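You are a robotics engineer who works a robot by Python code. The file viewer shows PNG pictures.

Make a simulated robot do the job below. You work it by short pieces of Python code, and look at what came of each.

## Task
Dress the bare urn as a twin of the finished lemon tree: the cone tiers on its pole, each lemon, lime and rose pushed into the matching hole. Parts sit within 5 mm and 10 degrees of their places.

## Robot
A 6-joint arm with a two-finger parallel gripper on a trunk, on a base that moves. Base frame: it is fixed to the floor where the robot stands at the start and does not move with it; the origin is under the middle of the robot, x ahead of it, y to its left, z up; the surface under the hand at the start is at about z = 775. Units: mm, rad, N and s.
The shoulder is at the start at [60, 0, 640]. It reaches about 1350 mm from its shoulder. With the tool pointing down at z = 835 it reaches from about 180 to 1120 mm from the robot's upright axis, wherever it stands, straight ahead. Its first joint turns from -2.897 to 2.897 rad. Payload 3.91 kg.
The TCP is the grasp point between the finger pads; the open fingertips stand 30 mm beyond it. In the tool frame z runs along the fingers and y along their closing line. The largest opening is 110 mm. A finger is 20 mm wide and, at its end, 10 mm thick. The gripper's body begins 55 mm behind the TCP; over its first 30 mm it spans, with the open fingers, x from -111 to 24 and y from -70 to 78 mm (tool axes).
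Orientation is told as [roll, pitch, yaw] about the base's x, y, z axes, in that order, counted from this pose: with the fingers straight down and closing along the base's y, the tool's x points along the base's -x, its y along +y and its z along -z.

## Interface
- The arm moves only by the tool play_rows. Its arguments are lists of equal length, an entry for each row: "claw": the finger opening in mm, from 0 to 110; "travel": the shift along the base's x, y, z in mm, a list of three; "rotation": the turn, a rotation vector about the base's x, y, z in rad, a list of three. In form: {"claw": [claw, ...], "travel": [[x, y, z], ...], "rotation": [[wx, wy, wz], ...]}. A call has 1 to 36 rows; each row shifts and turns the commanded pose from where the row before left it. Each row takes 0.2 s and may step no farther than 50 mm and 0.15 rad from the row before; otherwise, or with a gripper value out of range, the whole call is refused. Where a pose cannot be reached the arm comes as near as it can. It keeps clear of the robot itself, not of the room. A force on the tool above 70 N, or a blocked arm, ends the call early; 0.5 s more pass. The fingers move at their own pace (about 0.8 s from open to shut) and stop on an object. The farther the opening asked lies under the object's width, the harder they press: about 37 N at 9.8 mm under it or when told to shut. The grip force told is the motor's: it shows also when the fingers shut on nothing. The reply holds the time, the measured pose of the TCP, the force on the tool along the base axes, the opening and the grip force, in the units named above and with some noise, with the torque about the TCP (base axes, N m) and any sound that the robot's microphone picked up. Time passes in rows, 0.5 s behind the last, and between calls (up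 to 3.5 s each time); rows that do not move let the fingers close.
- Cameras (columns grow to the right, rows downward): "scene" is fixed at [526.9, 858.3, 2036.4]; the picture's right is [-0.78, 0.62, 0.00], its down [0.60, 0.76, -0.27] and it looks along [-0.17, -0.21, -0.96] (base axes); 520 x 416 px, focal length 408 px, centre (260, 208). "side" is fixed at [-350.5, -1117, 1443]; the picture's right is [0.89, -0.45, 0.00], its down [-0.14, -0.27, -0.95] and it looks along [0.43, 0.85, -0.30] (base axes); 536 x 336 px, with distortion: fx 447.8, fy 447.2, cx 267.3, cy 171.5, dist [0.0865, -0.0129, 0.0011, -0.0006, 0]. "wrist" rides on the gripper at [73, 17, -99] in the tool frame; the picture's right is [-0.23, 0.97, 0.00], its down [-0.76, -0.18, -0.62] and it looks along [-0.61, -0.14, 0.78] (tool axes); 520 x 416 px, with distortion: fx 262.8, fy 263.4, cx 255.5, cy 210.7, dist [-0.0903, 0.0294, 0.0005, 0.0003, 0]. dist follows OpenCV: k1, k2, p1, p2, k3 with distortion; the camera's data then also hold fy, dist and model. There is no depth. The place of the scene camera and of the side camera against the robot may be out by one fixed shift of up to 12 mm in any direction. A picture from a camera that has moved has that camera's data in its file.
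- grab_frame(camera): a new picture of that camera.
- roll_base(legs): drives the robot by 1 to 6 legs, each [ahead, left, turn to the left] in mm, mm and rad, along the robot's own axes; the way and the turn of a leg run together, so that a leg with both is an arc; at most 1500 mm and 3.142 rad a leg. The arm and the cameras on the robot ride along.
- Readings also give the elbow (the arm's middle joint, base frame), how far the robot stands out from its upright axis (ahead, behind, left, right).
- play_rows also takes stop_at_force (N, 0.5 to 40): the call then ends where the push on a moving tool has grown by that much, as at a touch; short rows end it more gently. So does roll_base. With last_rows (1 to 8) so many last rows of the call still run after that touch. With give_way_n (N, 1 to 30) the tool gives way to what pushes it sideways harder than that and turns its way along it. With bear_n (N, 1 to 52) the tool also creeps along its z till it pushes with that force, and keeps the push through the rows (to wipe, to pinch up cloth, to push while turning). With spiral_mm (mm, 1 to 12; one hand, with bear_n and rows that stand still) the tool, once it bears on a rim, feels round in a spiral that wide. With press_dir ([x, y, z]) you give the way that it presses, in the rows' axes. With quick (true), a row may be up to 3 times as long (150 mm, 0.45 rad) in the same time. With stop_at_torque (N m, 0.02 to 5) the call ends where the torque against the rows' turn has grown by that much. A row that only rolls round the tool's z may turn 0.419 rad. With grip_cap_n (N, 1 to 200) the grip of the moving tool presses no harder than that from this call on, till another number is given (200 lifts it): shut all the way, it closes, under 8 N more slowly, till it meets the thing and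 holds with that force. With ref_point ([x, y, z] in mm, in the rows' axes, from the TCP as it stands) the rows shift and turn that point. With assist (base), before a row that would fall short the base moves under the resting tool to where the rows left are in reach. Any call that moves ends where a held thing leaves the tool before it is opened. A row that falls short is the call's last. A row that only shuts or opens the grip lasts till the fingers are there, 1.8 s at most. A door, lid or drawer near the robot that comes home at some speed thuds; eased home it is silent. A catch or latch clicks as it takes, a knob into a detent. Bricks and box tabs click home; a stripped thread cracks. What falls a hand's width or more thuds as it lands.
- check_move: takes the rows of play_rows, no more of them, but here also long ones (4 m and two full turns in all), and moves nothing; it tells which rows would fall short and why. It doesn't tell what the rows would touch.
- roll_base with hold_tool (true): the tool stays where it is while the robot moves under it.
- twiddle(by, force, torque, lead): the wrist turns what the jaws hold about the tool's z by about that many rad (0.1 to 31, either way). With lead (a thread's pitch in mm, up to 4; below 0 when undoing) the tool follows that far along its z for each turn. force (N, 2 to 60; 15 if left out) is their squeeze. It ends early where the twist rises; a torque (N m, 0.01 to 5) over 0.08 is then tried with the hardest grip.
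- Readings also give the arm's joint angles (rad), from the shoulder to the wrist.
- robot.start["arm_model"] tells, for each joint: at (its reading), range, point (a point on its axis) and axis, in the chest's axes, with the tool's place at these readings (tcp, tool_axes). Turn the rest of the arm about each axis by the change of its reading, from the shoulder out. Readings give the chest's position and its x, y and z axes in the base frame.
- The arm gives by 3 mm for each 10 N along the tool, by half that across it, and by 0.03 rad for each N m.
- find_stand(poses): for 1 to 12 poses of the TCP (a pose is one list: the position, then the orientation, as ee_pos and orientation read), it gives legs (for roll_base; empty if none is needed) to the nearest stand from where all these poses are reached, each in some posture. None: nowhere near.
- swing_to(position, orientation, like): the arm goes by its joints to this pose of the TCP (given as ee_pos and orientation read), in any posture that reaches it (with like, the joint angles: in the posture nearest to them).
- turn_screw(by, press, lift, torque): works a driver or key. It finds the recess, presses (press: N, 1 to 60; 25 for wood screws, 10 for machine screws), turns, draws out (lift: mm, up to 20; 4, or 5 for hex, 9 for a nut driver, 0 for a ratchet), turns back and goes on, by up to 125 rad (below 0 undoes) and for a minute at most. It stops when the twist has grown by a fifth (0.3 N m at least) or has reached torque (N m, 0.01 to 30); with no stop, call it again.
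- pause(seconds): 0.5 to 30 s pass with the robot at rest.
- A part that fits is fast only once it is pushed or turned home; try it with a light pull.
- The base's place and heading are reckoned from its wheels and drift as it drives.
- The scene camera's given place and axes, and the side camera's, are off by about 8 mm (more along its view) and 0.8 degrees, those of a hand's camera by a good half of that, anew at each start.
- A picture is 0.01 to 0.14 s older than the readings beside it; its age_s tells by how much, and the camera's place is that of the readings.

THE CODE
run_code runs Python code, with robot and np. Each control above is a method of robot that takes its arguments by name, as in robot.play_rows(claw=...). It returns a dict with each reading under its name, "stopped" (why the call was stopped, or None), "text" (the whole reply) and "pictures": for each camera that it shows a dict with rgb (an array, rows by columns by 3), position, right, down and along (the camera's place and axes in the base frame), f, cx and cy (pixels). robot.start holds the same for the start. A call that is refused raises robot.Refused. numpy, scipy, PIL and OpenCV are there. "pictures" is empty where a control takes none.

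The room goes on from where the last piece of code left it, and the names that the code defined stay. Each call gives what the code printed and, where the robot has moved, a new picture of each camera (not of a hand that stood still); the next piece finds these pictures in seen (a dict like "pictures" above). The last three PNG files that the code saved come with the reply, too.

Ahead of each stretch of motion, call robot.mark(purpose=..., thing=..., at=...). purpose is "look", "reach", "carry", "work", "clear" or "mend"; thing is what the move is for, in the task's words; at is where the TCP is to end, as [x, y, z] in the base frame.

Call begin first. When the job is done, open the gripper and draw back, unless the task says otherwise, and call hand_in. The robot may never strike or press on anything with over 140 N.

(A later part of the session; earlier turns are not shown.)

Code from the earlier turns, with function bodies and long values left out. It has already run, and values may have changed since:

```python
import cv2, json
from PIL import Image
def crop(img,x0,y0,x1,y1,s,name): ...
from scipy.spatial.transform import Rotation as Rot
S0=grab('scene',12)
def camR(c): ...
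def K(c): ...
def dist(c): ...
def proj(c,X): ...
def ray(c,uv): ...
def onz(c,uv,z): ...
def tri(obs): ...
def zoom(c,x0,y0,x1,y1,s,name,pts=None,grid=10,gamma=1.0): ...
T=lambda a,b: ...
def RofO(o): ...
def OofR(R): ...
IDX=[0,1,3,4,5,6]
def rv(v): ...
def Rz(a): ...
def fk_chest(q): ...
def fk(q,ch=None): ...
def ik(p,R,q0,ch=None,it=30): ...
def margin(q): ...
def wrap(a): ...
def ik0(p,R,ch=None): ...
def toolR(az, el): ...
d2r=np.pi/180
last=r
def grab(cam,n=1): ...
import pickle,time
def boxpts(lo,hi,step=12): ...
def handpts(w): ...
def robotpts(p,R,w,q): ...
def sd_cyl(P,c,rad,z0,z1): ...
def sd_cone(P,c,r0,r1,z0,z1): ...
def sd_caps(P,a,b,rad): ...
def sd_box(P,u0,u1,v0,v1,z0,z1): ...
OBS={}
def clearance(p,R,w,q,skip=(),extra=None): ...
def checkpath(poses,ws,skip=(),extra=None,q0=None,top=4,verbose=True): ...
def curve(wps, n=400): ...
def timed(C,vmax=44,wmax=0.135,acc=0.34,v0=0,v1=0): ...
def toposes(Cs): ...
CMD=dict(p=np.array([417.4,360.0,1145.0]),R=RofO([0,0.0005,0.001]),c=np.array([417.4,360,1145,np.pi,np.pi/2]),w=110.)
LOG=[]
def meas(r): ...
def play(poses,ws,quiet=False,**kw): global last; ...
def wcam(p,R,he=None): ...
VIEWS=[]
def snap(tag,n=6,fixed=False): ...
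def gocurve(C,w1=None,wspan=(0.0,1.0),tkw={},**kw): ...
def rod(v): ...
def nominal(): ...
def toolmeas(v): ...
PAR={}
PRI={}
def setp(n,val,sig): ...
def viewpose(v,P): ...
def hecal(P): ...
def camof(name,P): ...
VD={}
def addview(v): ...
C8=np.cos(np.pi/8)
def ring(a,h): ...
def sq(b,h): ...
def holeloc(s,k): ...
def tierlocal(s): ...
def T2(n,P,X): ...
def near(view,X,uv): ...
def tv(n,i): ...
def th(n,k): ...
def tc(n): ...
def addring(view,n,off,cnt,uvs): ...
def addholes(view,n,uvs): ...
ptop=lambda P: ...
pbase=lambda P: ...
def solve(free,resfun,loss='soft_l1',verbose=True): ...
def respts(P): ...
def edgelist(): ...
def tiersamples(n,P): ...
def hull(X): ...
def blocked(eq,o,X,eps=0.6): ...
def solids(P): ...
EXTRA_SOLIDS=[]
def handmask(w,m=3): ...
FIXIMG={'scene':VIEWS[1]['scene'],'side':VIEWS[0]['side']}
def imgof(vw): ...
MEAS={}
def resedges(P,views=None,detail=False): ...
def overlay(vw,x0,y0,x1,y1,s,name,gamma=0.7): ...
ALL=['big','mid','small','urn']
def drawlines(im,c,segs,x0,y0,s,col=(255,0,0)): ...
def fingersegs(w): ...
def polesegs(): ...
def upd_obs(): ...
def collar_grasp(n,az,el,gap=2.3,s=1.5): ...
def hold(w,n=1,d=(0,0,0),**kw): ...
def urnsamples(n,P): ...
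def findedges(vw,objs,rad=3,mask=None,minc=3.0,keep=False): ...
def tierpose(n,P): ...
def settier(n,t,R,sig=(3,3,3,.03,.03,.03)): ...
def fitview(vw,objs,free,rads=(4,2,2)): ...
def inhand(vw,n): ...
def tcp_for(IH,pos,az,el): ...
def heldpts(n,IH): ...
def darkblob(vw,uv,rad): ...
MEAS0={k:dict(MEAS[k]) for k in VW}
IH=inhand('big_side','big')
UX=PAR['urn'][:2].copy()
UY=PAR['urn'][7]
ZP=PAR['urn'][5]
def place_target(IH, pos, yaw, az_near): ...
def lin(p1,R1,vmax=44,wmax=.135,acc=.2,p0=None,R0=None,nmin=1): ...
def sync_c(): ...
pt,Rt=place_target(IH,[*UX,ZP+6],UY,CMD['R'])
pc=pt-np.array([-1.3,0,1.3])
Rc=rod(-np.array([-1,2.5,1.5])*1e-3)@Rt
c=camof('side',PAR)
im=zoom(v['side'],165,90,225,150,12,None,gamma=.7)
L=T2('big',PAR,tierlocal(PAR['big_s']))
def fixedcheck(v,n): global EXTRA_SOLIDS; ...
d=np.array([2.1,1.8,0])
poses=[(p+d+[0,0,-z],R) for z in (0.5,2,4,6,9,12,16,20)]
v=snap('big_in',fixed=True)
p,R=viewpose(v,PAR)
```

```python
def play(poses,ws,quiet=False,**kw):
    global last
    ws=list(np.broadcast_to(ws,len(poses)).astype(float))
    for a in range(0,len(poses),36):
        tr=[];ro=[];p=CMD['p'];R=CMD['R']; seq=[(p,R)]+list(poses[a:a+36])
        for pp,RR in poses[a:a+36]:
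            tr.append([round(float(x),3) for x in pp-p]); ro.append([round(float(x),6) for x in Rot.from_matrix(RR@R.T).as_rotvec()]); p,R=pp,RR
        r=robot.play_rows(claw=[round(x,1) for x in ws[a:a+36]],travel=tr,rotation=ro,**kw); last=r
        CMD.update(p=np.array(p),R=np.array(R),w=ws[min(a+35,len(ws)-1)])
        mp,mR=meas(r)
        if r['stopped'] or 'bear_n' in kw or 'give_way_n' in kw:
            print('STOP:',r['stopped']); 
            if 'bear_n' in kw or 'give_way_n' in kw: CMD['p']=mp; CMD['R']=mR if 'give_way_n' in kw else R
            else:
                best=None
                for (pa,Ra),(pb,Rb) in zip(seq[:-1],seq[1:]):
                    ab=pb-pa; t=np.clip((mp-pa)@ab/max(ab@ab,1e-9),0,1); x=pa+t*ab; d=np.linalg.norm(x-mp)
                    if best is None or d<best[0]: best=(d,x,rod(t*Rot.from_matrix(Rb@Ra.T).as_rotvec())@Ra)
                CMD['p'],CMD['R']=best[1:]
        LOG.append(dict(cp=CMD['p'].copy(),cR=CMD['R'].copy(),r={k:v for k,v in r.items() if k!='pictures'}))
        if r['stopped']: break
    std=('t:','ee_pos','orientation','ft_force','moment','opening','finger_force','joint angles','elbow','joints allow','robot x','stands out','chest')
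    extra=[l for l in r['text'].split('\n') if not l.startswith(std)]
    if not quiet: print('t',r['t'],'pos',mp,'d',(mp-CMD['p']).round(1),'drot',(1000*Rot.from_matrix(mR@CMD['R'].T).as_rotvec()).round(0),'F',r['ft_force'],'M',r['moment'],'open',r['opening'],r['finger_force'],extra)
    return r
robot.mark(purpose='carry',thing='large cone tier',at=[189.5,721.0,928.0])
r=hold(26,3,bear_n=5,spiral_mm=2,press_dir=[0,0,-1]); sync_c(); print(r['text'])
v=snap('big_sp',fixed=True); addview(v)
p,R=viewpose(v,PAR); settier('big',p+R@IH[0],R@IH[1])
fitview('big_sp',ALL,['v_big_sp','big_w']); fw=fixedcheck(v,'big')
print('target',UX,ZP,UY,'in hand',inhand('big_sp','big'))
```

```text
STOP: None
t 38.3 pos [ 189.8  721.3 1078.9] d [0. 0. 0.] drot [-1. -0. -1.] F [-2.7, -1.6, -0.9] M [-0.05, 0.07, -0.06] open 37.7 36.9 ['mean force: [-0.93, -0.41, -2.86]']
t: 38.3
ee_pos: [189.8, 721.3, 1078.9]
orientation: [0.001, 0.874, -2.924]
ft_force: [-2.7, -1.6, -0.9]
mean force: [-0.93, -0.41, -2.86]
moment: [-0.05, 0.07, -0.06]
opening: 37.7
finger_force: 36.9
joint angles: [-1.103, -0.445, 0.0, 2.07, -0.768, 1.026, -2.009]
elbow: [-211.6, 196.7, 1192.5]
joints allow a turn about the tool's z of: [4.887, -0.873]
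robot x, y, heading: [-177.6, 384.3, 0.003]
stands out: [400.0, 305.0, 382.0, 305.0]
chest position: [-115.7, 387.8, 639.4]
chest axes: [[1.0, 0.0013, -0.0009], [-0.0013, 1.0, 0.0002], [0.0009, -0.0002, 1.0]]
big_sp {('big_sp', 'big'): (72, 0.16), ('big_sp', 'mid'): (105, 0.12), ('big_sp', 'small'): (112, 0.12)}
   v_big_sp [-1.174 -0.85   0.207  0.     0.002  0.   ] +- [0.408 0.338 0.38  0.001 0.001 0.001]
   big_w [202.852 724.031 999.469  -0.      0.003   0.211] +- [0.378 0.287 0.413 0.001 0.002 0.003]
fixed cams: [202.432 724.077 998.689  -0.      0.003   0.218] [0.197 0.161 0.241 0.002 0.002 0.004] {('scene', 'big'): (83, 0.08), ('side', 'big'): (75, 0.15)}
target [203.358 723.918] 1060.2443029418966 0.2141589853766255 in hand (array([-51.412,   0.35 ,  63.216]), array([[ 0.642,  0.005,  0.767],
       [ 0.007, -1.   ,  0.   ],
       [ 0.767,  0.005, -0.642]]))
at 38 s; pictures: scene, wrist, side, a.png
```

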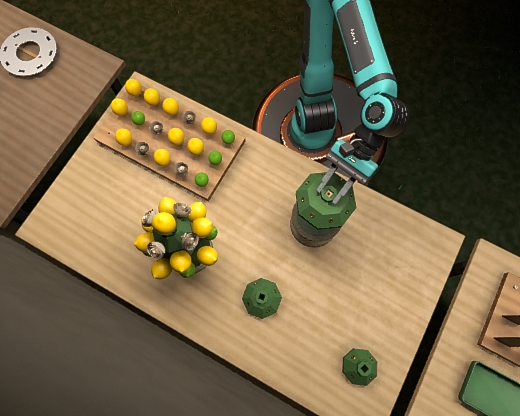

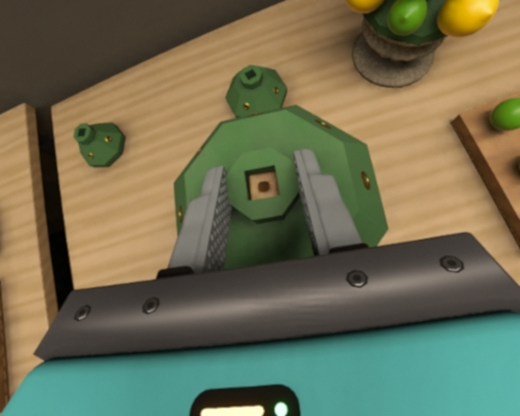

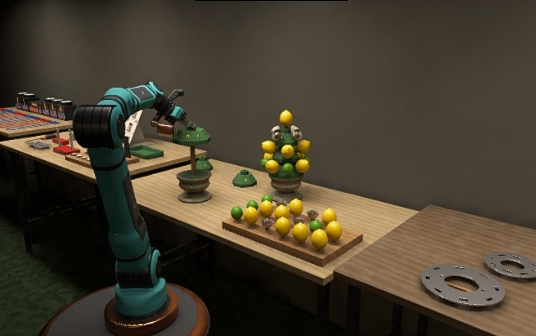

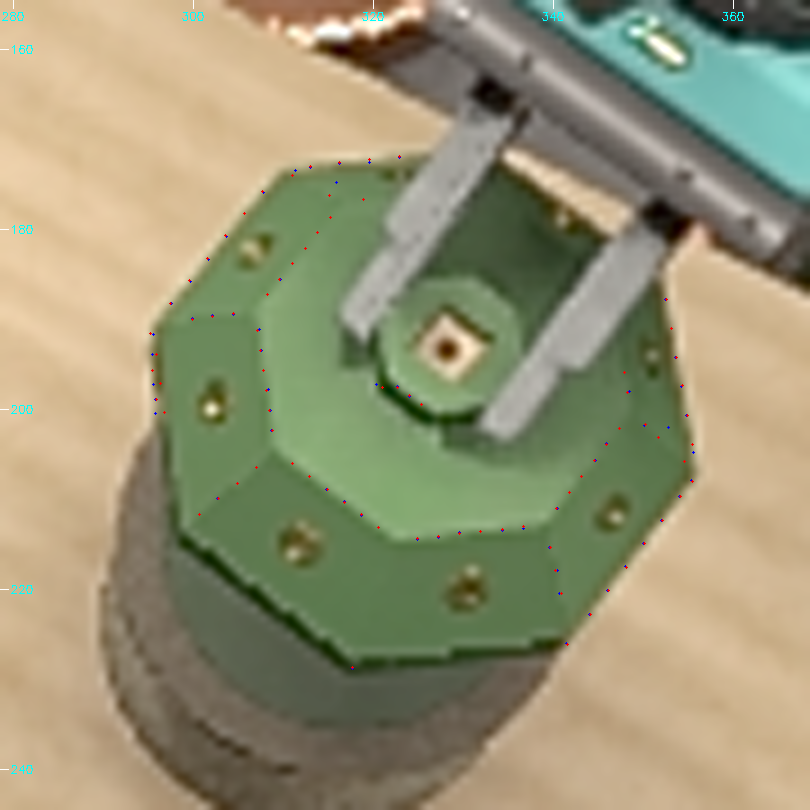

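```python
p=CMD['p'].copy(); R=CMD['R'].copy()
zs=np.linspace(0,156,27)[1:]
poses=[(p+np.array([-.5,-.25,0])*min(1,z/10)+[0,0,-z],R) for z in zs]
r=play(poses,26,stop_at_force=8,give_way_n=2); sync_c()
v=snap('big_down',fixed=True); addview(v)
p,R=viewpose(v,PAR); settier('big',p+R@IH[0],R@IH[1])
fitview('big_down',ALL,['v_big_down','big_w']); fw=fixedcheck(v,'big')
print('target',UX,PAR['urn'][2],UY,'in hand',inhand('big_down','big'))
```

```text
STOP: stopped in row 26: the force on the tool changed by as much as was asked; the commanded pose now lies on the row's line, as far along as the tool got
t 45.1 pos [189.  721.2 929.9] d [0. 0. 0.] drot [0. 0. 0.] F [-0.7, -3.6, -3.2] M [0.05, -0.2, -0.03] open 37.7 36.9 ["stopped in row 26: the force on the tool changed by as much as was asked; the commanded pose now lies on the row's line, as far along as the tool got"]
big_down {('big_down', 'big'): (51, 0.11), ('big_down', 'mid'): (44, 0.2), ('big_down', 'small'): (94, 0.13), ('big_down', 'urn'): (16, 0.71)}
   v_big_down [ 0.184 -0.038 -0.223  0.001  0.001  0.   ] +- [0.112 0.095 0.331 0.    0.001 0.   ]
   big_w [203.612 724.391 849.215   0.001   0.002   0.216] +- [0.182 0.111 0.382 0.002 0.002 0.003]
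fixed cams: [203.866 724.726 849.333   0.002   0.001   0.213] [0.207 0.164 0.271 0.002 0.002 0.004] {('scene', 'big'): (98, 0.15), ('side', 'big'): (55, 0.17)}
target [203.358 723.918] 848.5755619347242 0.2141589853766255 in hand (array([-51.555,   0.384,  63.159]), array([[ 0.64 ,  0.002,  0.768],
       [ 0.002, -1.   ,  0.001],
       [ 0.768,  0.001, -0.64 ]]))
at 45 s; pictures: scene, wrist, side, a.png
```

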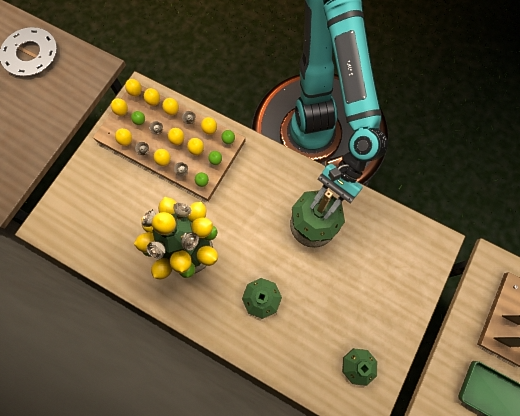

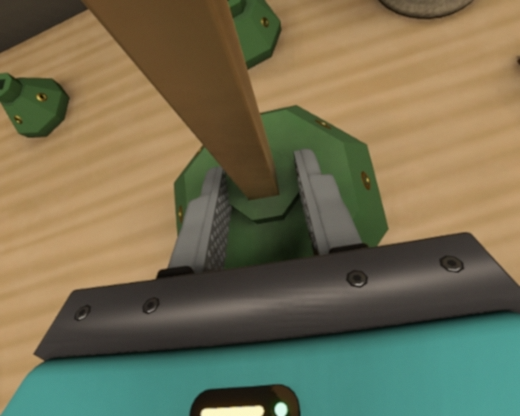

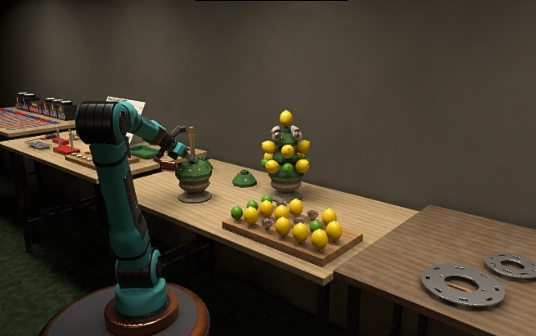

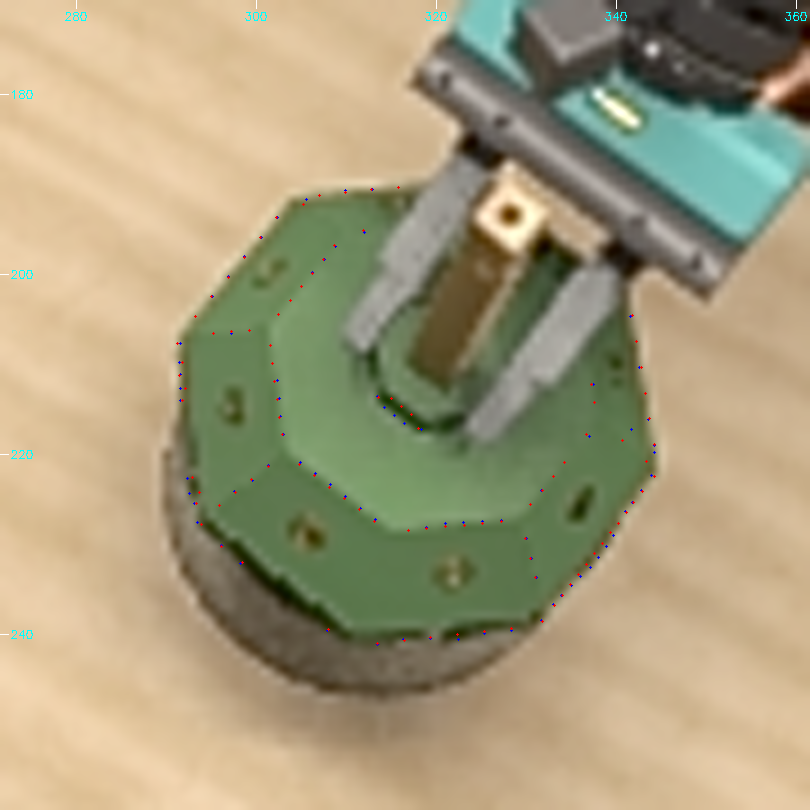

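```python
settier('big',np.array([*UX,849.0]),Rz(UY))
def upd_tier(n):
    s=PAR[n+'_s']; t,R=tierpose(n,PAR); t=t.copy()
    OBS[n]=(sd_cone,(t[:2],s[0]/C8,s[2]/C8,t[2]+s[1],t[2]+s[3])); OBS[n+'_skirt']=(sd_cyl,(t[:2],s[0]/C8,t[2],t[2]+s[1])); OBS[n+'_collar']=(sd_cyl,(t[:2],20,t[2]+s[3],t[2]+s[5]))
upd_obs()
for k in range(8):
    az=PAR['mid_p'][2]+k*np.pi/4
    for el in(58,64):
        g=collar_grasp('mid',az,el*d2r); R=toolR(az,el*d2r); q,e=ik0(g,R); c=clearance(g,R,54,q,skip=('mid','mid_collar','mid_skirt'))
        w=sorted(c.items(),key=lambda t:t[1])[:2]
        print(round(az/d2r),el,q[IDX].round(2),'m %.2f'%margin(q),[(a,round(float(b))) for a,b in w])
for el in(55,58,60,62,64):
    az=UY+np.pi; g=collar_grasp('mid',az,el*d2r)-tierpose('mid',PAR)[0]+[*UX,916]; c=clearance(g,toolR(az,el*d2r),38,None); print(el,[(a,round(float(b),1)) for a,b in sorted(c.items(),key=lambda t:t[1])[:4]])
```

```text
31 58 [-0.62  0.11  1.97 -0.09  0.5  -2.99] m 0.02 [(('fore', 'pole'), 25), (('box', 'big'), 47)]
31 64 [-0.62  0.14  1.92 -0.06  0.64 -3.02] m -0.02 [(('fore', 'pole'), 33), (('finger', 'table'), 53)]
76 58 [-0.49  0.16  1.91  0.6   0.77  1.94] m 0.66 [(('box', 'model_lo'), -40), (('wrist', 'model_lo'), -17)]
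76 64 [-0.51  0.18  1.87  0.45  0.82  2.08] m 0.70 [(('box', 'model_lo'), -34), (('wrist', 'model_lo'), -5)]
121 58 [-0.45  0.29  1.73  0.59  1.23  1.25] m 0.77 [(('wrist', 'model_lo'), -43), (('fore', 'model_lo'), -29)]
121 64 [-0.48  0.28  1.73  0.49  1.21  1.32] m 0.80 [(('wrist', 'model_lo'), -23), (('box', 'model_lo'), -15)]
166 58 [-0.5   0.42  1.55  0.37  1.6   0.68] m 0.40 [(('fore', 'model_lo'), 14), (('wrist', 'model_lo'), 26)]
166 64 [-0.52  0.38  1.58  0.31  1.52  0.7 ] m 0.49 [(('fore', 'model_lo'), 27), (('wrist', 'model_lo'), 29)]
211 58 [-0.6   0.47  1.46  0.03  1.77  0.06] m 0.24 [(('finger', 'table'), 53), (('fore', 'pole'), 62)]
211 64 [-0.6   0.43  1.5   0.03  1.66  0.06] m 0.35 [(('finger', 'table'), 53), (('fore', 'pole'), 65)]
256 58 [-0.7   0.43  1.52 -0.31  1.65 -0.57] m 0.35 [(('fore', 'pole'), 31), (('finger', 'table'), 53)]
256 64 [-0.68  0.4   1.55 -0.26  1.56 -0.59] m 0.44 [(('fore', 'pole'), 36), (('finger', 'table'), 53)]
301 58 [-0.76  0.32  1.7  -0.56  1.31 -1.15] m 0.69 [(('fore', 'pole'), 9), (('finger', 'table'), 53)]
301 64 [-0.73  0.3   1.7  -0.47  1.27 -1.2 ] m 0.73 [(('fore', 'pole'), 17), (('finger', 'table'), 53)]
346 58 [-0.74  0.18  1.88 -0.63  0.85 -1.78] m 0.68 [(('fore', 'pole'), -12), (('box', 'big'), 25)]
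346 64 [-0.71  0.19  1.85 -0.48  0.89 -1.91] m 0.72 [(('fore', 'pole'), 3), (('box', 'big'), 38)]
55 [(('finger', 'pole'), 8.0), (('body', 'pole'), 9.9), (('neck', 'pole'), 29.0), (('finger', 'big_collar'), 53.3)]
58 [(('body', 'pole'), 5.6), (('finger', 'pole'), 8.0), (('neck', 'pole'), 25.2), (('finger', 'big_collar'), 53.3)]
60 [(('body', 'pole'), 2.9), (('finger', 'pole'), 8.0), (('neck', 'pole'), 22.9), (('finger', 'big_collar'), 53.3)]
62 [(('body', 'pole'), 0.5), (('finger', 'pole'), 8.0), (('neck', 'pole'), 20.8), (('finger', 'big_collar'), 53.3)]
64 [(('body', 'pole'), 0.5), (('finger', 'pole'), 8.0), (('neck', 'pole'), 18.8), (('finger', 'big_collar'), 53.3)]
at 45 s; pictures: none, as the robot has not moved
```

```python
azm=PAR['mid_p'][2]+np.pi; elm=55*d2r; gm=collar_grasp('mid',azm,elm,gap=2.5,s=3)
c0=CMD['c'].copy(); print(c0,c0[3]/d2r)
h=np.array([np.cos(c0[3]),np.sin(c0[3]),0])
wp=[c0,[*(c0[:3]-h*22+[0,0,45]),c0[3],c0[4]+.02],[200,705,1125,c0[3]-.55,62*d2r],[420,775,1060,azm+1.0,66*d2r],[*(gm+[8,4,65]),azm,elm]]
C=curve(wp); Cs=timed(C); qs,_=checkpath(toposes(Cs),56,top=6)
print(np.c_[Cs[:,:3],Cs[:,3:]/d2r][::3].round())
```

```text
[189.    721.2   929.9     6.5     0.695] 372.4098449242342
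n 27 joint margin 0.07 min q6 0.85 max dq 0.13 q end [-0.595  0.481  0.     1.336  0.037  1.935  0.062]
   [('finger/pole', 3.1, 4), ('finger/big_collar', 7.4, 0), ('finger/big', 8.8, 0), ('cam/pole', 25.3, 0), ('body/pole', 35.3, 0), ('strut/pole', 37.3, 0)]
[[ 185.  720.  936.  372.   40.]
 [ 172.  712. 1032.  367.   46.]
 [ 190.  706. 1114.  349.   59.]
 [ 233.  712. 1121.  327.   64.]
 [ 311.  736. 1103.  304.   65.]
 [ 388.  763. 1078.  281.   66.]
 [ 436.  782. 1044.  259.   66.]
 [ 470.  796.  984.  236.   62.]
 [ 491.  807.  908.  216.   57.]]
at 45 s; pictures: none, as the robot has not moved
```

```python
wp=[c0,[*(c0[:3]-h*38+[0,0,55]),c0[3],c0[4]+.02],[160,705,1110,c0[3]-.3,58*d2r],[410,775,1075,azm+1.1,66*d2r],[*(gm+[6,4,62]),azm,59*d2r]]
C=curve(wp); Cs=timed(C); qs,w=checkpath(toposes(Cs),60,top=6)
assert w[0][1][0]>7
robot.mark(purpose='clear',thing='large cone tier',at=[float(x) for x in wp[1][:3]])
hold(60,1)
robot.mark(purpose='reach',thing='middle cone tier',at=[float(x) for x in gm])
gocurve(C)
v=snap('premid',fixed=True); addview(v)
fitview('premid',ALL,['v_premid'])
overlay('premid',0,0,520,300,2,'a.png')
```

```text
n 27 joint margin 0.10 min q6 0.85 max dq 0.14 q end [-0.597  0.455  0.     1.367  0.033  1.859  0.063]
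   [('finger/big', 7.9, 0), ('finger/big_collar', 9.5, 0), ('finger/pole', 18.2, 4), ('cam/pole', 26.5, 0), ('body/pole', 36.8, 0), ('strut/pole', 38.5, 0)]
t 46.1 pos [189.9 722.4 928.7] d [ 0.9  1.2 -1.2] drot [-0.  2. -0.] F [-0.1, -0.9, 0.0] M [-0.02, 0.01, 0.01] open 59.8 0.1 ['mean force: [-0.27, -1.72, -1.72]']
t 52.6 pos [492.8 809.7 882. ] d [ 1.2  0.9 -3.1] drot [ 1. -4. -2.] F [-1.4, -0.3, 0.0] M [-0.02, -0.01, -0.01] open 59.8 0.1 []
premid {('premid', 'mid'): (157, 0.21)}
   v_premid [ 0.194 -1.245 -2.185 -0.001 -0.     0.001] +- [0.124 0.124 0.195 0.001 0.001 0.001]
at 53 s; pictures: scene, wrist, side, a.png
```

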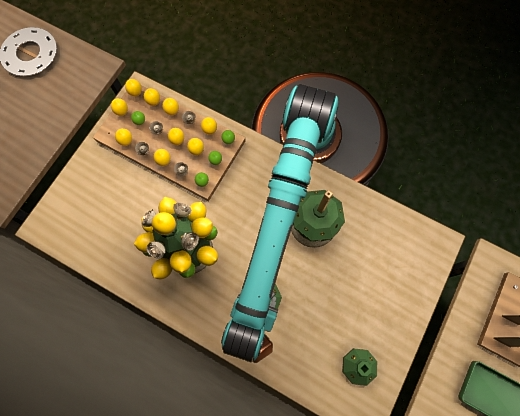

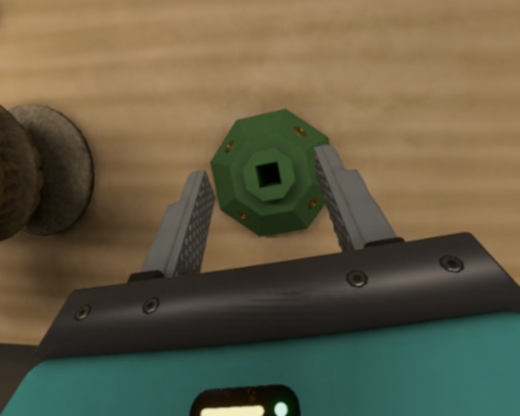

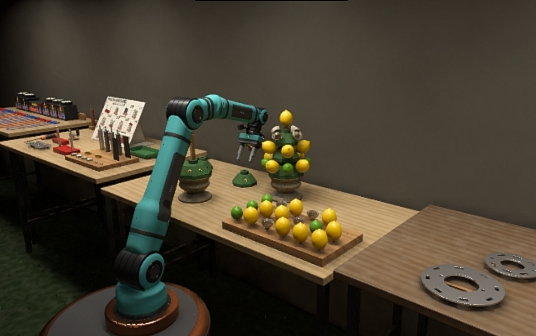

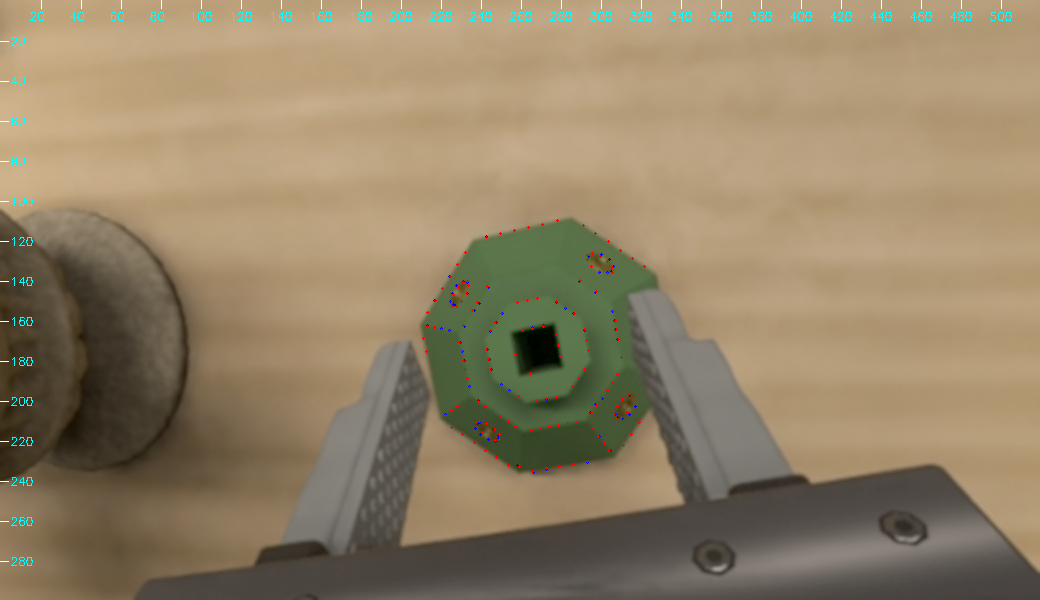

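```python
def globalBA(show=('he','zt','urn','urn2','mid_s','mid_p','small_s','small_p','ring')):
    held={k:PAR.pop(k) for k in list(PAR) if k.endswith('_w')}
    old=dict(MEAS); MEAS.update(MEAS0)
    free=[n for n in PAR if not n.startswith('v_') or n[2:] in MEAS0]
    SD=solve(free,lambda P:np.r_[resedges(P,list(MEAS0)),respts(P)*0.7])
    for n in show: print(n,PAR[n],'+-',SD[n].round(2))
    MEAS.update(old); PAR.update(held)
for vw in('big_over','big_in','big_sp','premid'): MEAS0[vw]={k:m for k,m in MEAS[vw].items() if k!='big'}
t0=time.time(); globalBA(); findedges('premid',ALL,2); MEAS0['premid']=dict(MEAS['premid']); globalBA(); print(time.time()-t0,resedges(PAR,['premid'],True),PAR['v_premid'])
def offs(vw):
    v=VD[vw]; p,R=viewpose(v,PAR); return p-v['cmd'][0],Rot.from_matrix(R@v['cmd'][1].T).as_rotvec()
print(offs('premid'))
```

```text
he [ 0.819 -3.726 -1.229  0.     0.003 -0.006] +- [0.71 0.32 1.04 0.   0.   0.  ]
zt [739.533] +- [1.23]
urn [ 203.721  724.52   848.509   77.006   61.964 1059.831    7.922    0.215   75.838  741.45 ] +- [0.31 0.36 1.22 0.12 0.12 1.19 0.05 0.01 0.2  1.39]
urn2 [-0.102  7.553] +- [0.38 0.05]
mid_s [56.677 14.228 31.524 50.76  18.704 66.413  8.236 32.905] +- [0.08 0.26 0.09 0.27 0.06 0.24 0.06 0.3 ]
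mid_p [480.289 802.765   0.537] +- [0.4  0.42 0.  ]
small_s [48.529 14.944 21.249 54.144 18.836 66.617  8.204 33.563] +- [0.07 0.14 0.15 0.24 0.09 0.17 0.1  0.21]
small_p [ 379.242 1135.507    1.582] +- [0.55 0.53 0.  ]
ring [6.411 0.337] +- [0.06 0.14]
he [ 0.819 -3.723 -1.229  0.     0.003 -0.006] +- [0.71 0.32 1.04 0.   0.   0.  ]
zt [739.532] +- [1.23]
urn [ 203.72   724.52   848.509   77.006   61.964 1059.832    7.922    0.215   75.838  741.449] +- [0.31 0.36 1.22 0.12 0.12 1.19 0.05 0.01 0.2  1.39]
urn2 [-0.102  7.553] +- [0.38 0.05]
mid_s [56.677 14.227 31.524 50.759 18.704 66.413  8.236 32.903] +- [0.08 0.26 0.09 0.27 0.06 0.24 0.06 0.3 ]
mid_p [480.289 802.765   0.537] +- [0.4  0.42 0.  ]
small_s [48.529 14.944 21.249 54.144 18.836 66.617  8.204 33.563] +- [0.07 0.14 0.15 0.24 0.09 0.17 0.1  0.21]
small_p [ 379.243 1135.508    1.582] +- [0.55 0.53 0.  ]
ring [6.41  0.337] +- [0.06 0.14]
31.199236392974854 {('premid', 'mid'): (157, 0.17)} [-0.268 -0.168 -1.177 -0.    -0.     0.001]
(array([ 0.906,  0.578, -3.688]), array([-0.   , -0.004, -0.002]))
at 53 s; pictures: none, as the robot has not moved
```

```python
upd_obs()
azm=PAR['mid_p'][2]+np.pi; gm=collar_grasp('mid',azm,elm,gap=2.8,s=3)
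o=offs('premid')[0]
C=curve([CMD['c'],[*(gm-o+[.5,.3,16]),azm+.002,elm],[*(gm-o),azm+.002,elm]])
gocurve(C,w1=50,wspan=(0,.7),tkw=dict(acc=.15))
v=snap('atmid'); addview(v); fitview('atmid',['mid'],['v_atmid'])
p,R=viewpose(v,PAR); e=R.T@(tc('mid')(PAR)-p); gap=(p+R@[-10,0,30])[2]-PAR['zt'][0]-PAR['mid_s'][3]; print('collar top centre in tool',e,'gap',gap)
if abs(e[1])<3 and 0.5<gap<5:
    hold(26,3,R[:,1]*e[1]-[0,0,max(0,gap-2.5)])
    v=snap('gripmid'); addview(v); settier('mid',*tierpose('mid',PAR),sig=(1,1,.3,.001,.001,.03)); fitview('gripmid',['mid'],['v_gripmid','mid_w'])
    IH=inhand('gripmid','mid'); print(IH)
```

```text
t 54.4 pos [485.9 804.8 825.2] d [ 1.3 -0.5 -1.9] drot [ 4.  4. -1.] F [-1.0, 0.0, 0.1] M [0.01, 0.01, -0.03] open 50.6 0.1 []
atmid {('atmid', 'mid'): (4, 0.43)}
   v_atmid [ 0.951  1.343 -0.041  0.    -0.    -0.   ] +- [0.18  0.223 0.591 0.001 0.001 0.001]
collar top centre in tool [-5.371  0.266 19.829] gap 4.668442599524575
t 55.5 pos [485.7 806.1 824.8] d [ 1.3  0.6 -0.1] drot [-3. -2. -2.] F [-0.1, 0.1, -0.4] M [0.02, 0.0, -0.03] open 25.7 0.0 []
gripmid {('gripmid', 'mid'): (11, 0.8)}
   v_gripmid [ 0.079 -0.289  0.144 -0.     0.    -0.   ] +- [0.517 0.518 0.567 0.001 0.001 0.001]
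   mid_w [480.07  803.568 739.496   0.     -0.      0.544] +- [0.536 0.538 0.296 0.001 0.001 0.005]
(array([-43.816,   1.522,  73.539]), array([[-0.819,  0.007,  0.574],
       [ 0.006,  1.   , -0.004],
       [-0.574, -0.   , -0.819]]))
at 56 s; pictures: scene, wrist, side
```

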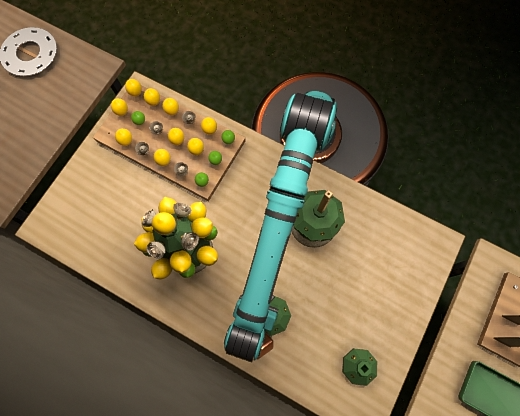

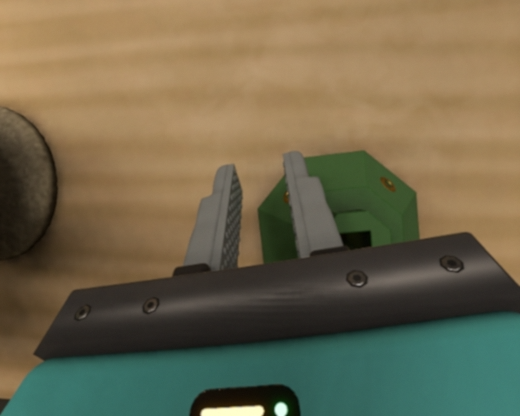

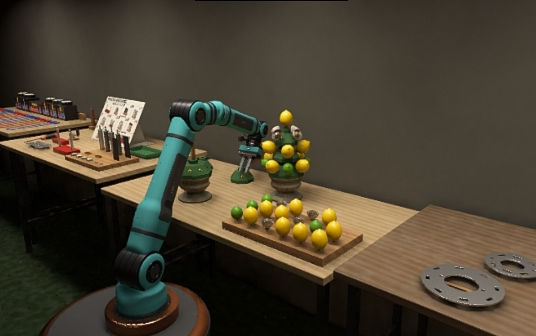

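```python
Sn=grab('scene',6); Dn=grab('side',6)
a=zoom(VD['atmid'],130,90,470,300,3,None,grid=20,gamma=.7); b=zoom(VD['gripmid'],130,90,470,300,3,None,grid=20,gamma=.7)
Image.fromarray(np.vstack([a,b])).save('a.png')
a=zoom(VD['premid']['scene'],215,260,315,370,6,None,gamma=.7); b=zoom(Sn,215,260,315,370,6,None,gamma=.7); Image.fromarray(np.hstack([a,b])).save('b.png')
a=zoom(VD['premid']['side'],215,110,285,200,8,None,gamma=.7); b=zoom(Dn,215,110,285,200,8,None,gamma=.7); Image.fromarray(np.hstack([a,b])).save('c.png')
print(LOG[-2]['r']['text']); print(np.c_[timed(C,acc=.15)[:,:3],timed(C,acc=.15)[:,3:]/d2r]); print(C[0],C[-1])
```

```text
t: 54.4
ee_pos: [485.9, 804.8, 825.2]
orientation: [0.006, 0.612, 0.542]
ft_force: [-1.0, 0.0, 0.1]
moment: [0.01, 0.01, -0.03]
opening: 50.6
finger_force: 0.1
joint angles: [-0.595, 0.482, 0.0, 1.442, 0.037, 1.826, 0.054]
elbow: [144.0, 565.2, 1143.6]
joints allow a turn about the tool's z of: [2.618, -2.793]
robot x, y, heading: [-177.6, 384.3, 0.003]
stands out: [832.0, 305.0, 547.0, 305.0]
chest position: [-112.5, 387.6, 639.0]
chest axes: [[1.0, 0.0013, -0.0044], [-0.0013, 1.0, -0.0024], [0.0044, 0.0024, 1.0]]
[[490.846 808.435 881.662 210.737  58.52 ]
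 [488.921 807.498 872.113 210.797  57.251]
 [486.295 806.21  856.359 210.876  55.578]
 [484.931 805.496 840.416 210.903  55.   ]
 [484.588 805.289 830.638 210.903  55.   ]
 [484.551 805.267 827.09  210.903  55.   ]]
[491.577 808.791 885.116   3.678   1.03 ] [484.551 805.267 827.09    3.681   0.96 ]
at 56 s; pictures: a.png, b.png, c.png
```

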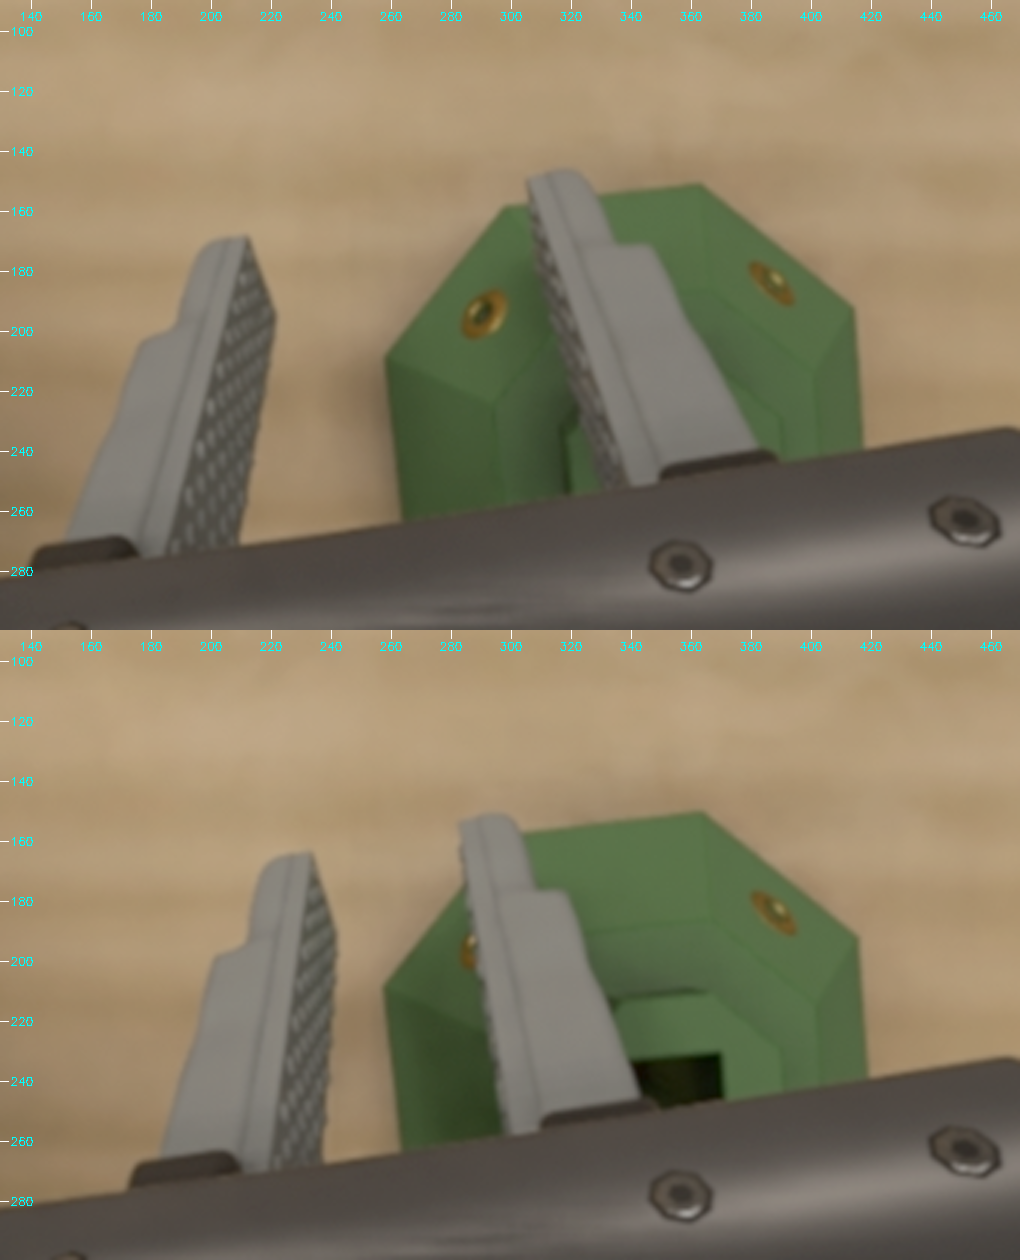

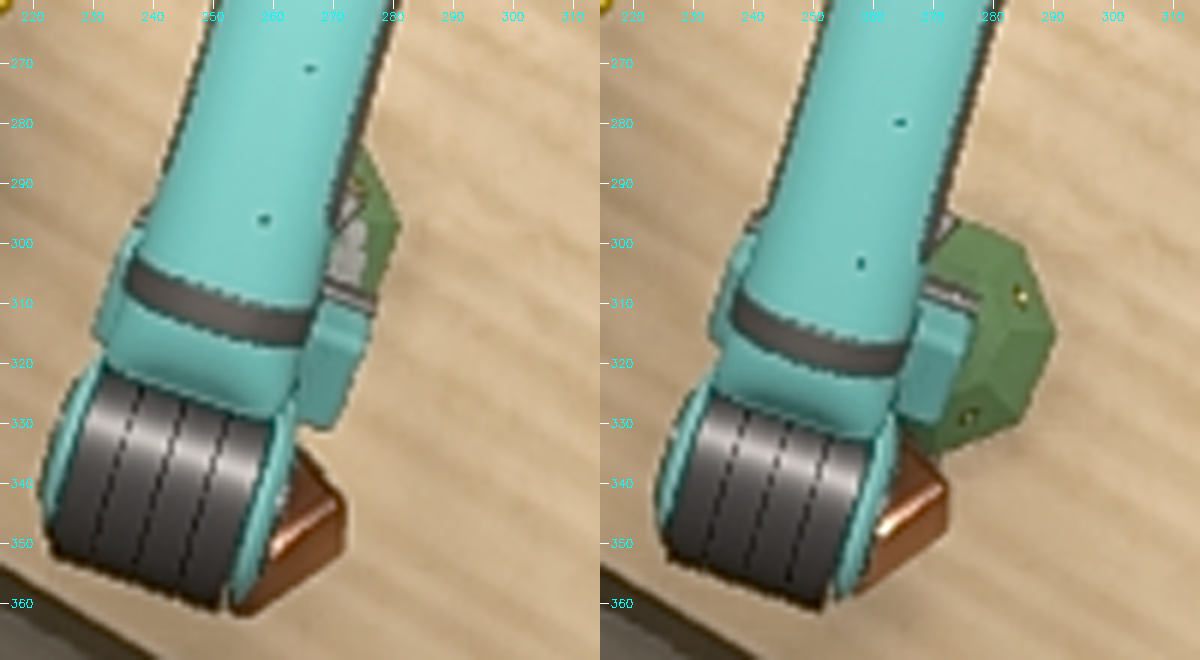

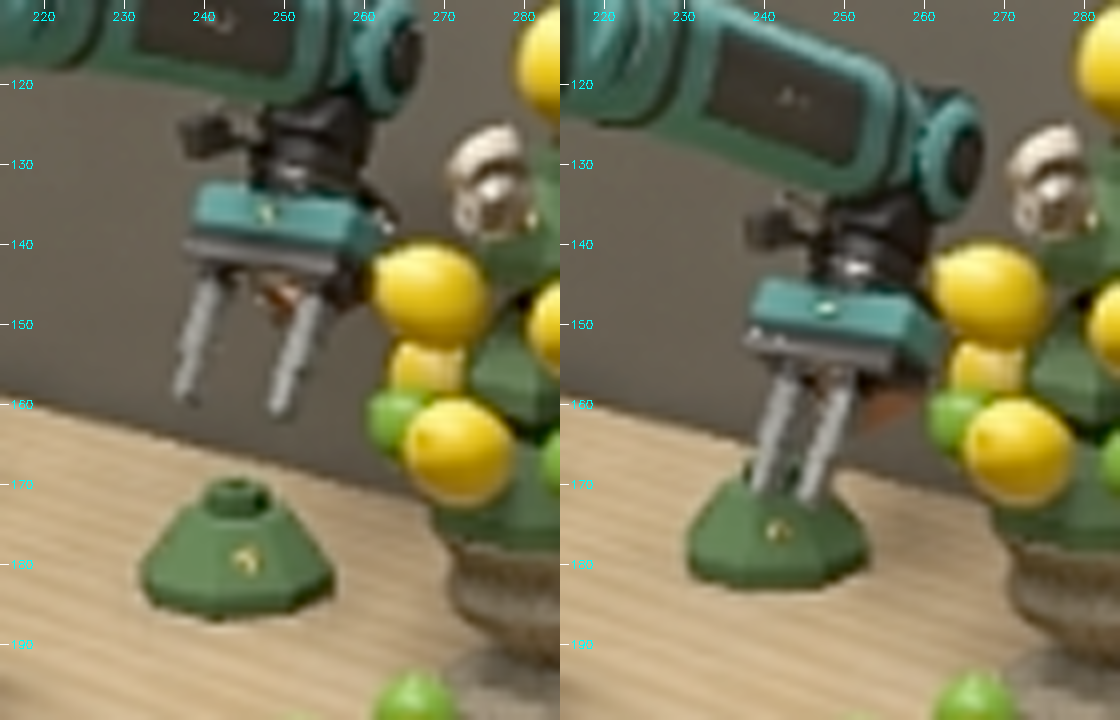

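```python
for k in('v_atmid','v_gripmid'): PAR[k]=np.zeros(6)
c=camof('gripmid',PAR); zt=PAR['zt'][0]
e=onz(c,[(258,208.5),(363.5,150.3),(415,192)],zt+14.2); print(e)
e2=onz(camof('atmid',PAR),[(291,193.5),(387,184)],zt+32.9); print(e2)
mid=e2.mean(0); d=e2[1]-e2[0]; yaw=np.arctan2(d[1],d[0])-np.pi/2; ctr=mid+np.array([np.cos(yaw),np.sin(yaw),0])*np.linalg.norm(d)/2; print(ctr,yaw)
settier('mid',np.array([*ctr[:2],zt]),Rz(yaw),sig=(5,5,.3,.001,.001,.05))
for rad in(5,3,2):
    for vw in('atmid','gripmid'): findedges(vw,['mid'],rad)
    SD=solve(['mid_w','v_atmid','v_gripmid'],lambda P:resedges(P,['atmid','gripmid']))
print(PAR['mid_w'],SD['mid_w'],resedges(PAR,['atmid','gripmid'],True),PAR['v_gripmid'])
overlay('gripmid',130,90,470,300,3,'a.png')
upd_tier('mid')
p,R=viewpose(VD['gripmid'],PAR); print(R.T@(tc('mid')(PAR)-p)); print(sorted(clearance(p,R,26,None).items(),key=lambda t:t[1])[:4])
# has anything else moved?
d=np.abs(Sn['f32']-S0['f32']).sum(2); Image.fromarray(cv2.resize(np.clip(d,0,255).astype(np.uint8),None,fx=2,fy=2)).save('b.png')
```

```text
[[495.385 798.564 753.732]
 [429.816 854.824 753.732]
 [444.636 899.289 753.732]]
[[475.595 816.386 772.432]
 [448.061 872.203 772.432]]
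[489.736 858.062 772.432] 0.45827265880647605
[490.341 858.648 739.551   0.001  -0.      0.465] [0.437 0.432 0.252 0.001 0.001 0.002] {('atmid', 'mid'): (49, 0.14), ('gripmid', 'mid'): (40, 0.18)} [-0.478 -0.256 -0.252 -0.002 -0.001  0.   ]
[-36.009  42.931  -2.952]
[(('finger', 'mid'), np.float64(10.916446963206194)), (('finger', 'mid_collar'), np.float64(12.673802698376866)), (('finger', 'mid_skirt'), np.float64(40.258852081562964)), (('box', 'mid_collar'), np.float64(40.61959330203388))]
at 56 s; pictures: a.png, b.png
```

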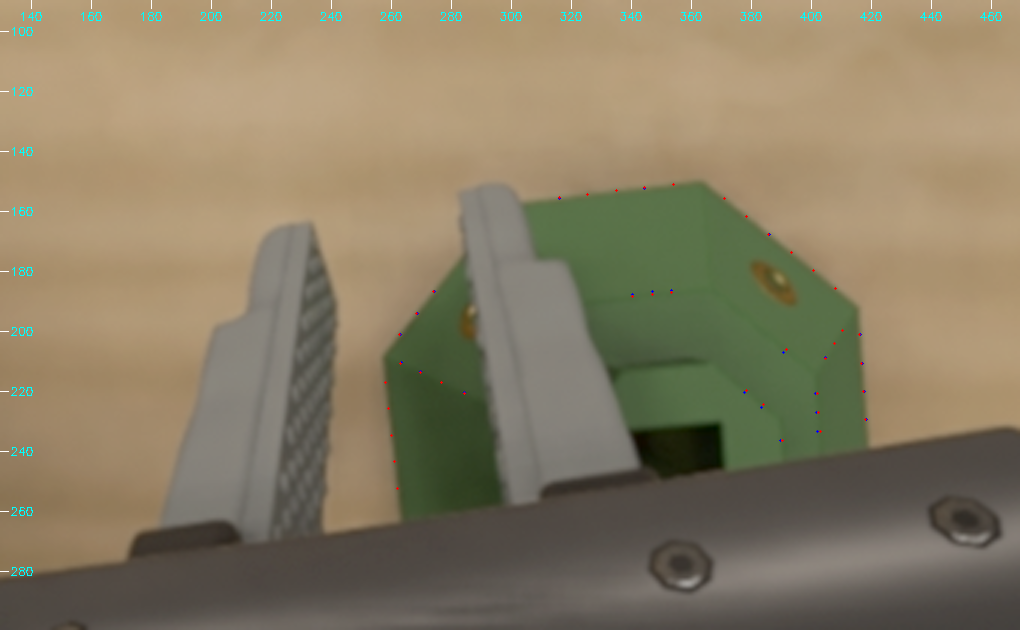

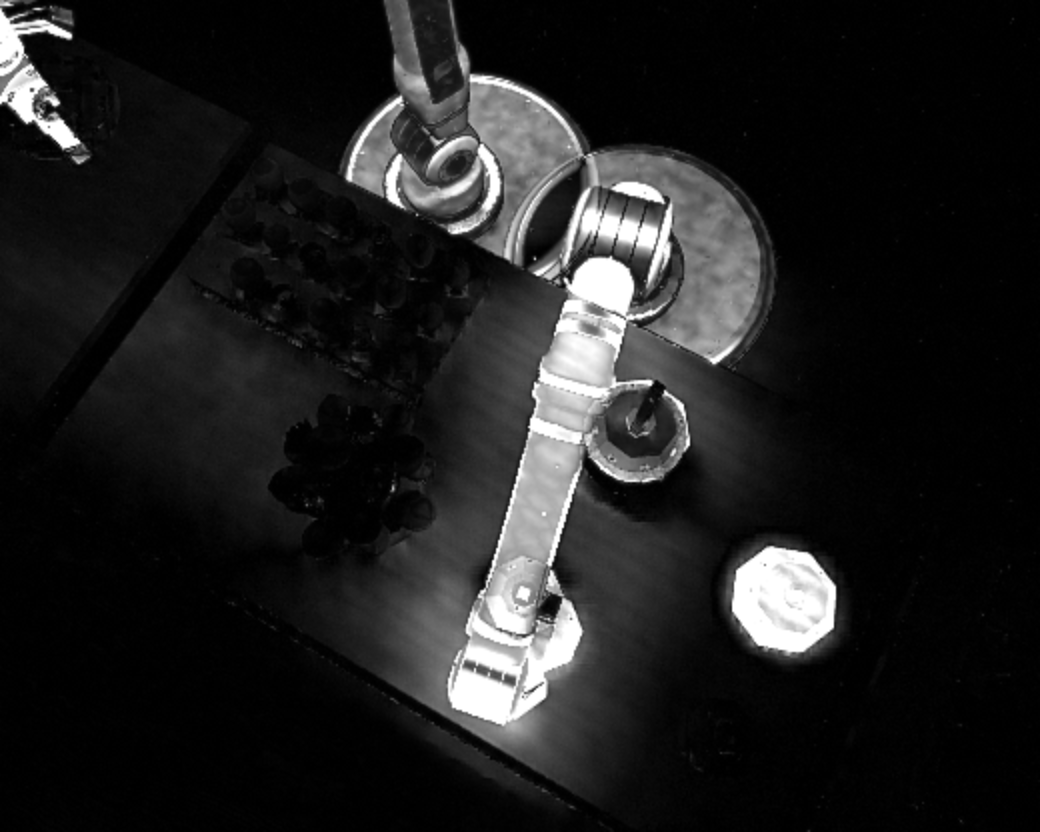

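```python
azm=PAR['mid_w'][5]+np.pi; gm=collar_grasp('mid',azm,elm,gap=2.8,s=3); o=np.array([1.2,0.3,-1.2])
c0=CMD['c'].copy()
C=curve([c0,[*(c0[:3]+[0,2,26]),c0[3],elm],[*(gm-o+[0,-3,28]),azm,elm],[*(gm-o),azm,elm]])
Cs=timed(C,vmax=25,acc=.25); ws=np.interp(np.arange(len(Cs)),[0,1,len(Cs)*.6],[26,26,52])
qs,w=checkpath(toposes(Cs),ws,top=7)
assert w[0][1][0]>1.5
robot.mark(purpose='mend',thing='middle cone tier',at=[float(x) for x in gm])
play(toposes(Cs),ws); CMD['c']=Cs[-1].copy()
v=snap('atmid2'); addview(v); fitview('atmid2',['mid'],['v_atmid2'])
p,R=viewpose(v,PAR); e=R.T@(tc('mid')(PAR)-p); gap=(p+R@[-10,0,30])[2]-PAR['zt'][0]-PAR['mid_s'][3]; print('collar top centre in tool',e,'gap',gap)
overlay('atmid2',130,60,420,300,3,'a.png')
```

```text
n 9 joint margin 0.11 min q6 1.83 max dq 0.05 q end [-0.634  0.557  0.     1.33   0.101  1.857  0.168]
   [('finger/mid', 4.0, 8), ('finger/mid_collar', 5.7, 8), ('fore/pole', 34.9, 8), ('finger/mid_skirt', 40.5, 8), ('box/mid_collar', 43.1, 0), ('box/mid', 47.7, 0), ('upper/table', 50.7, 8)]
t 57.9 pos [495.3 861.2 822.6] d [ 0.8  0.2 -2. ] drot [-4.  0.  1.] F [0.0, 0.8, 0.3] M [0.01, 0.01, 0.03] open 52.1 0.1 []
atmid2 {('atmid2', 'mid'): (96, 0.3)}
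   v_atmid2 [ 0.145  0.677 -1.119  0.001 -0.002 -0.001] +- [0.062 0.06  0.166 0.001 0.001 0.001]
collar top centre in tool [-4.417  0.086 16.666] gap 1.5498809328928118
at 58 s; pictures: scene, wrist, side, a.png
```

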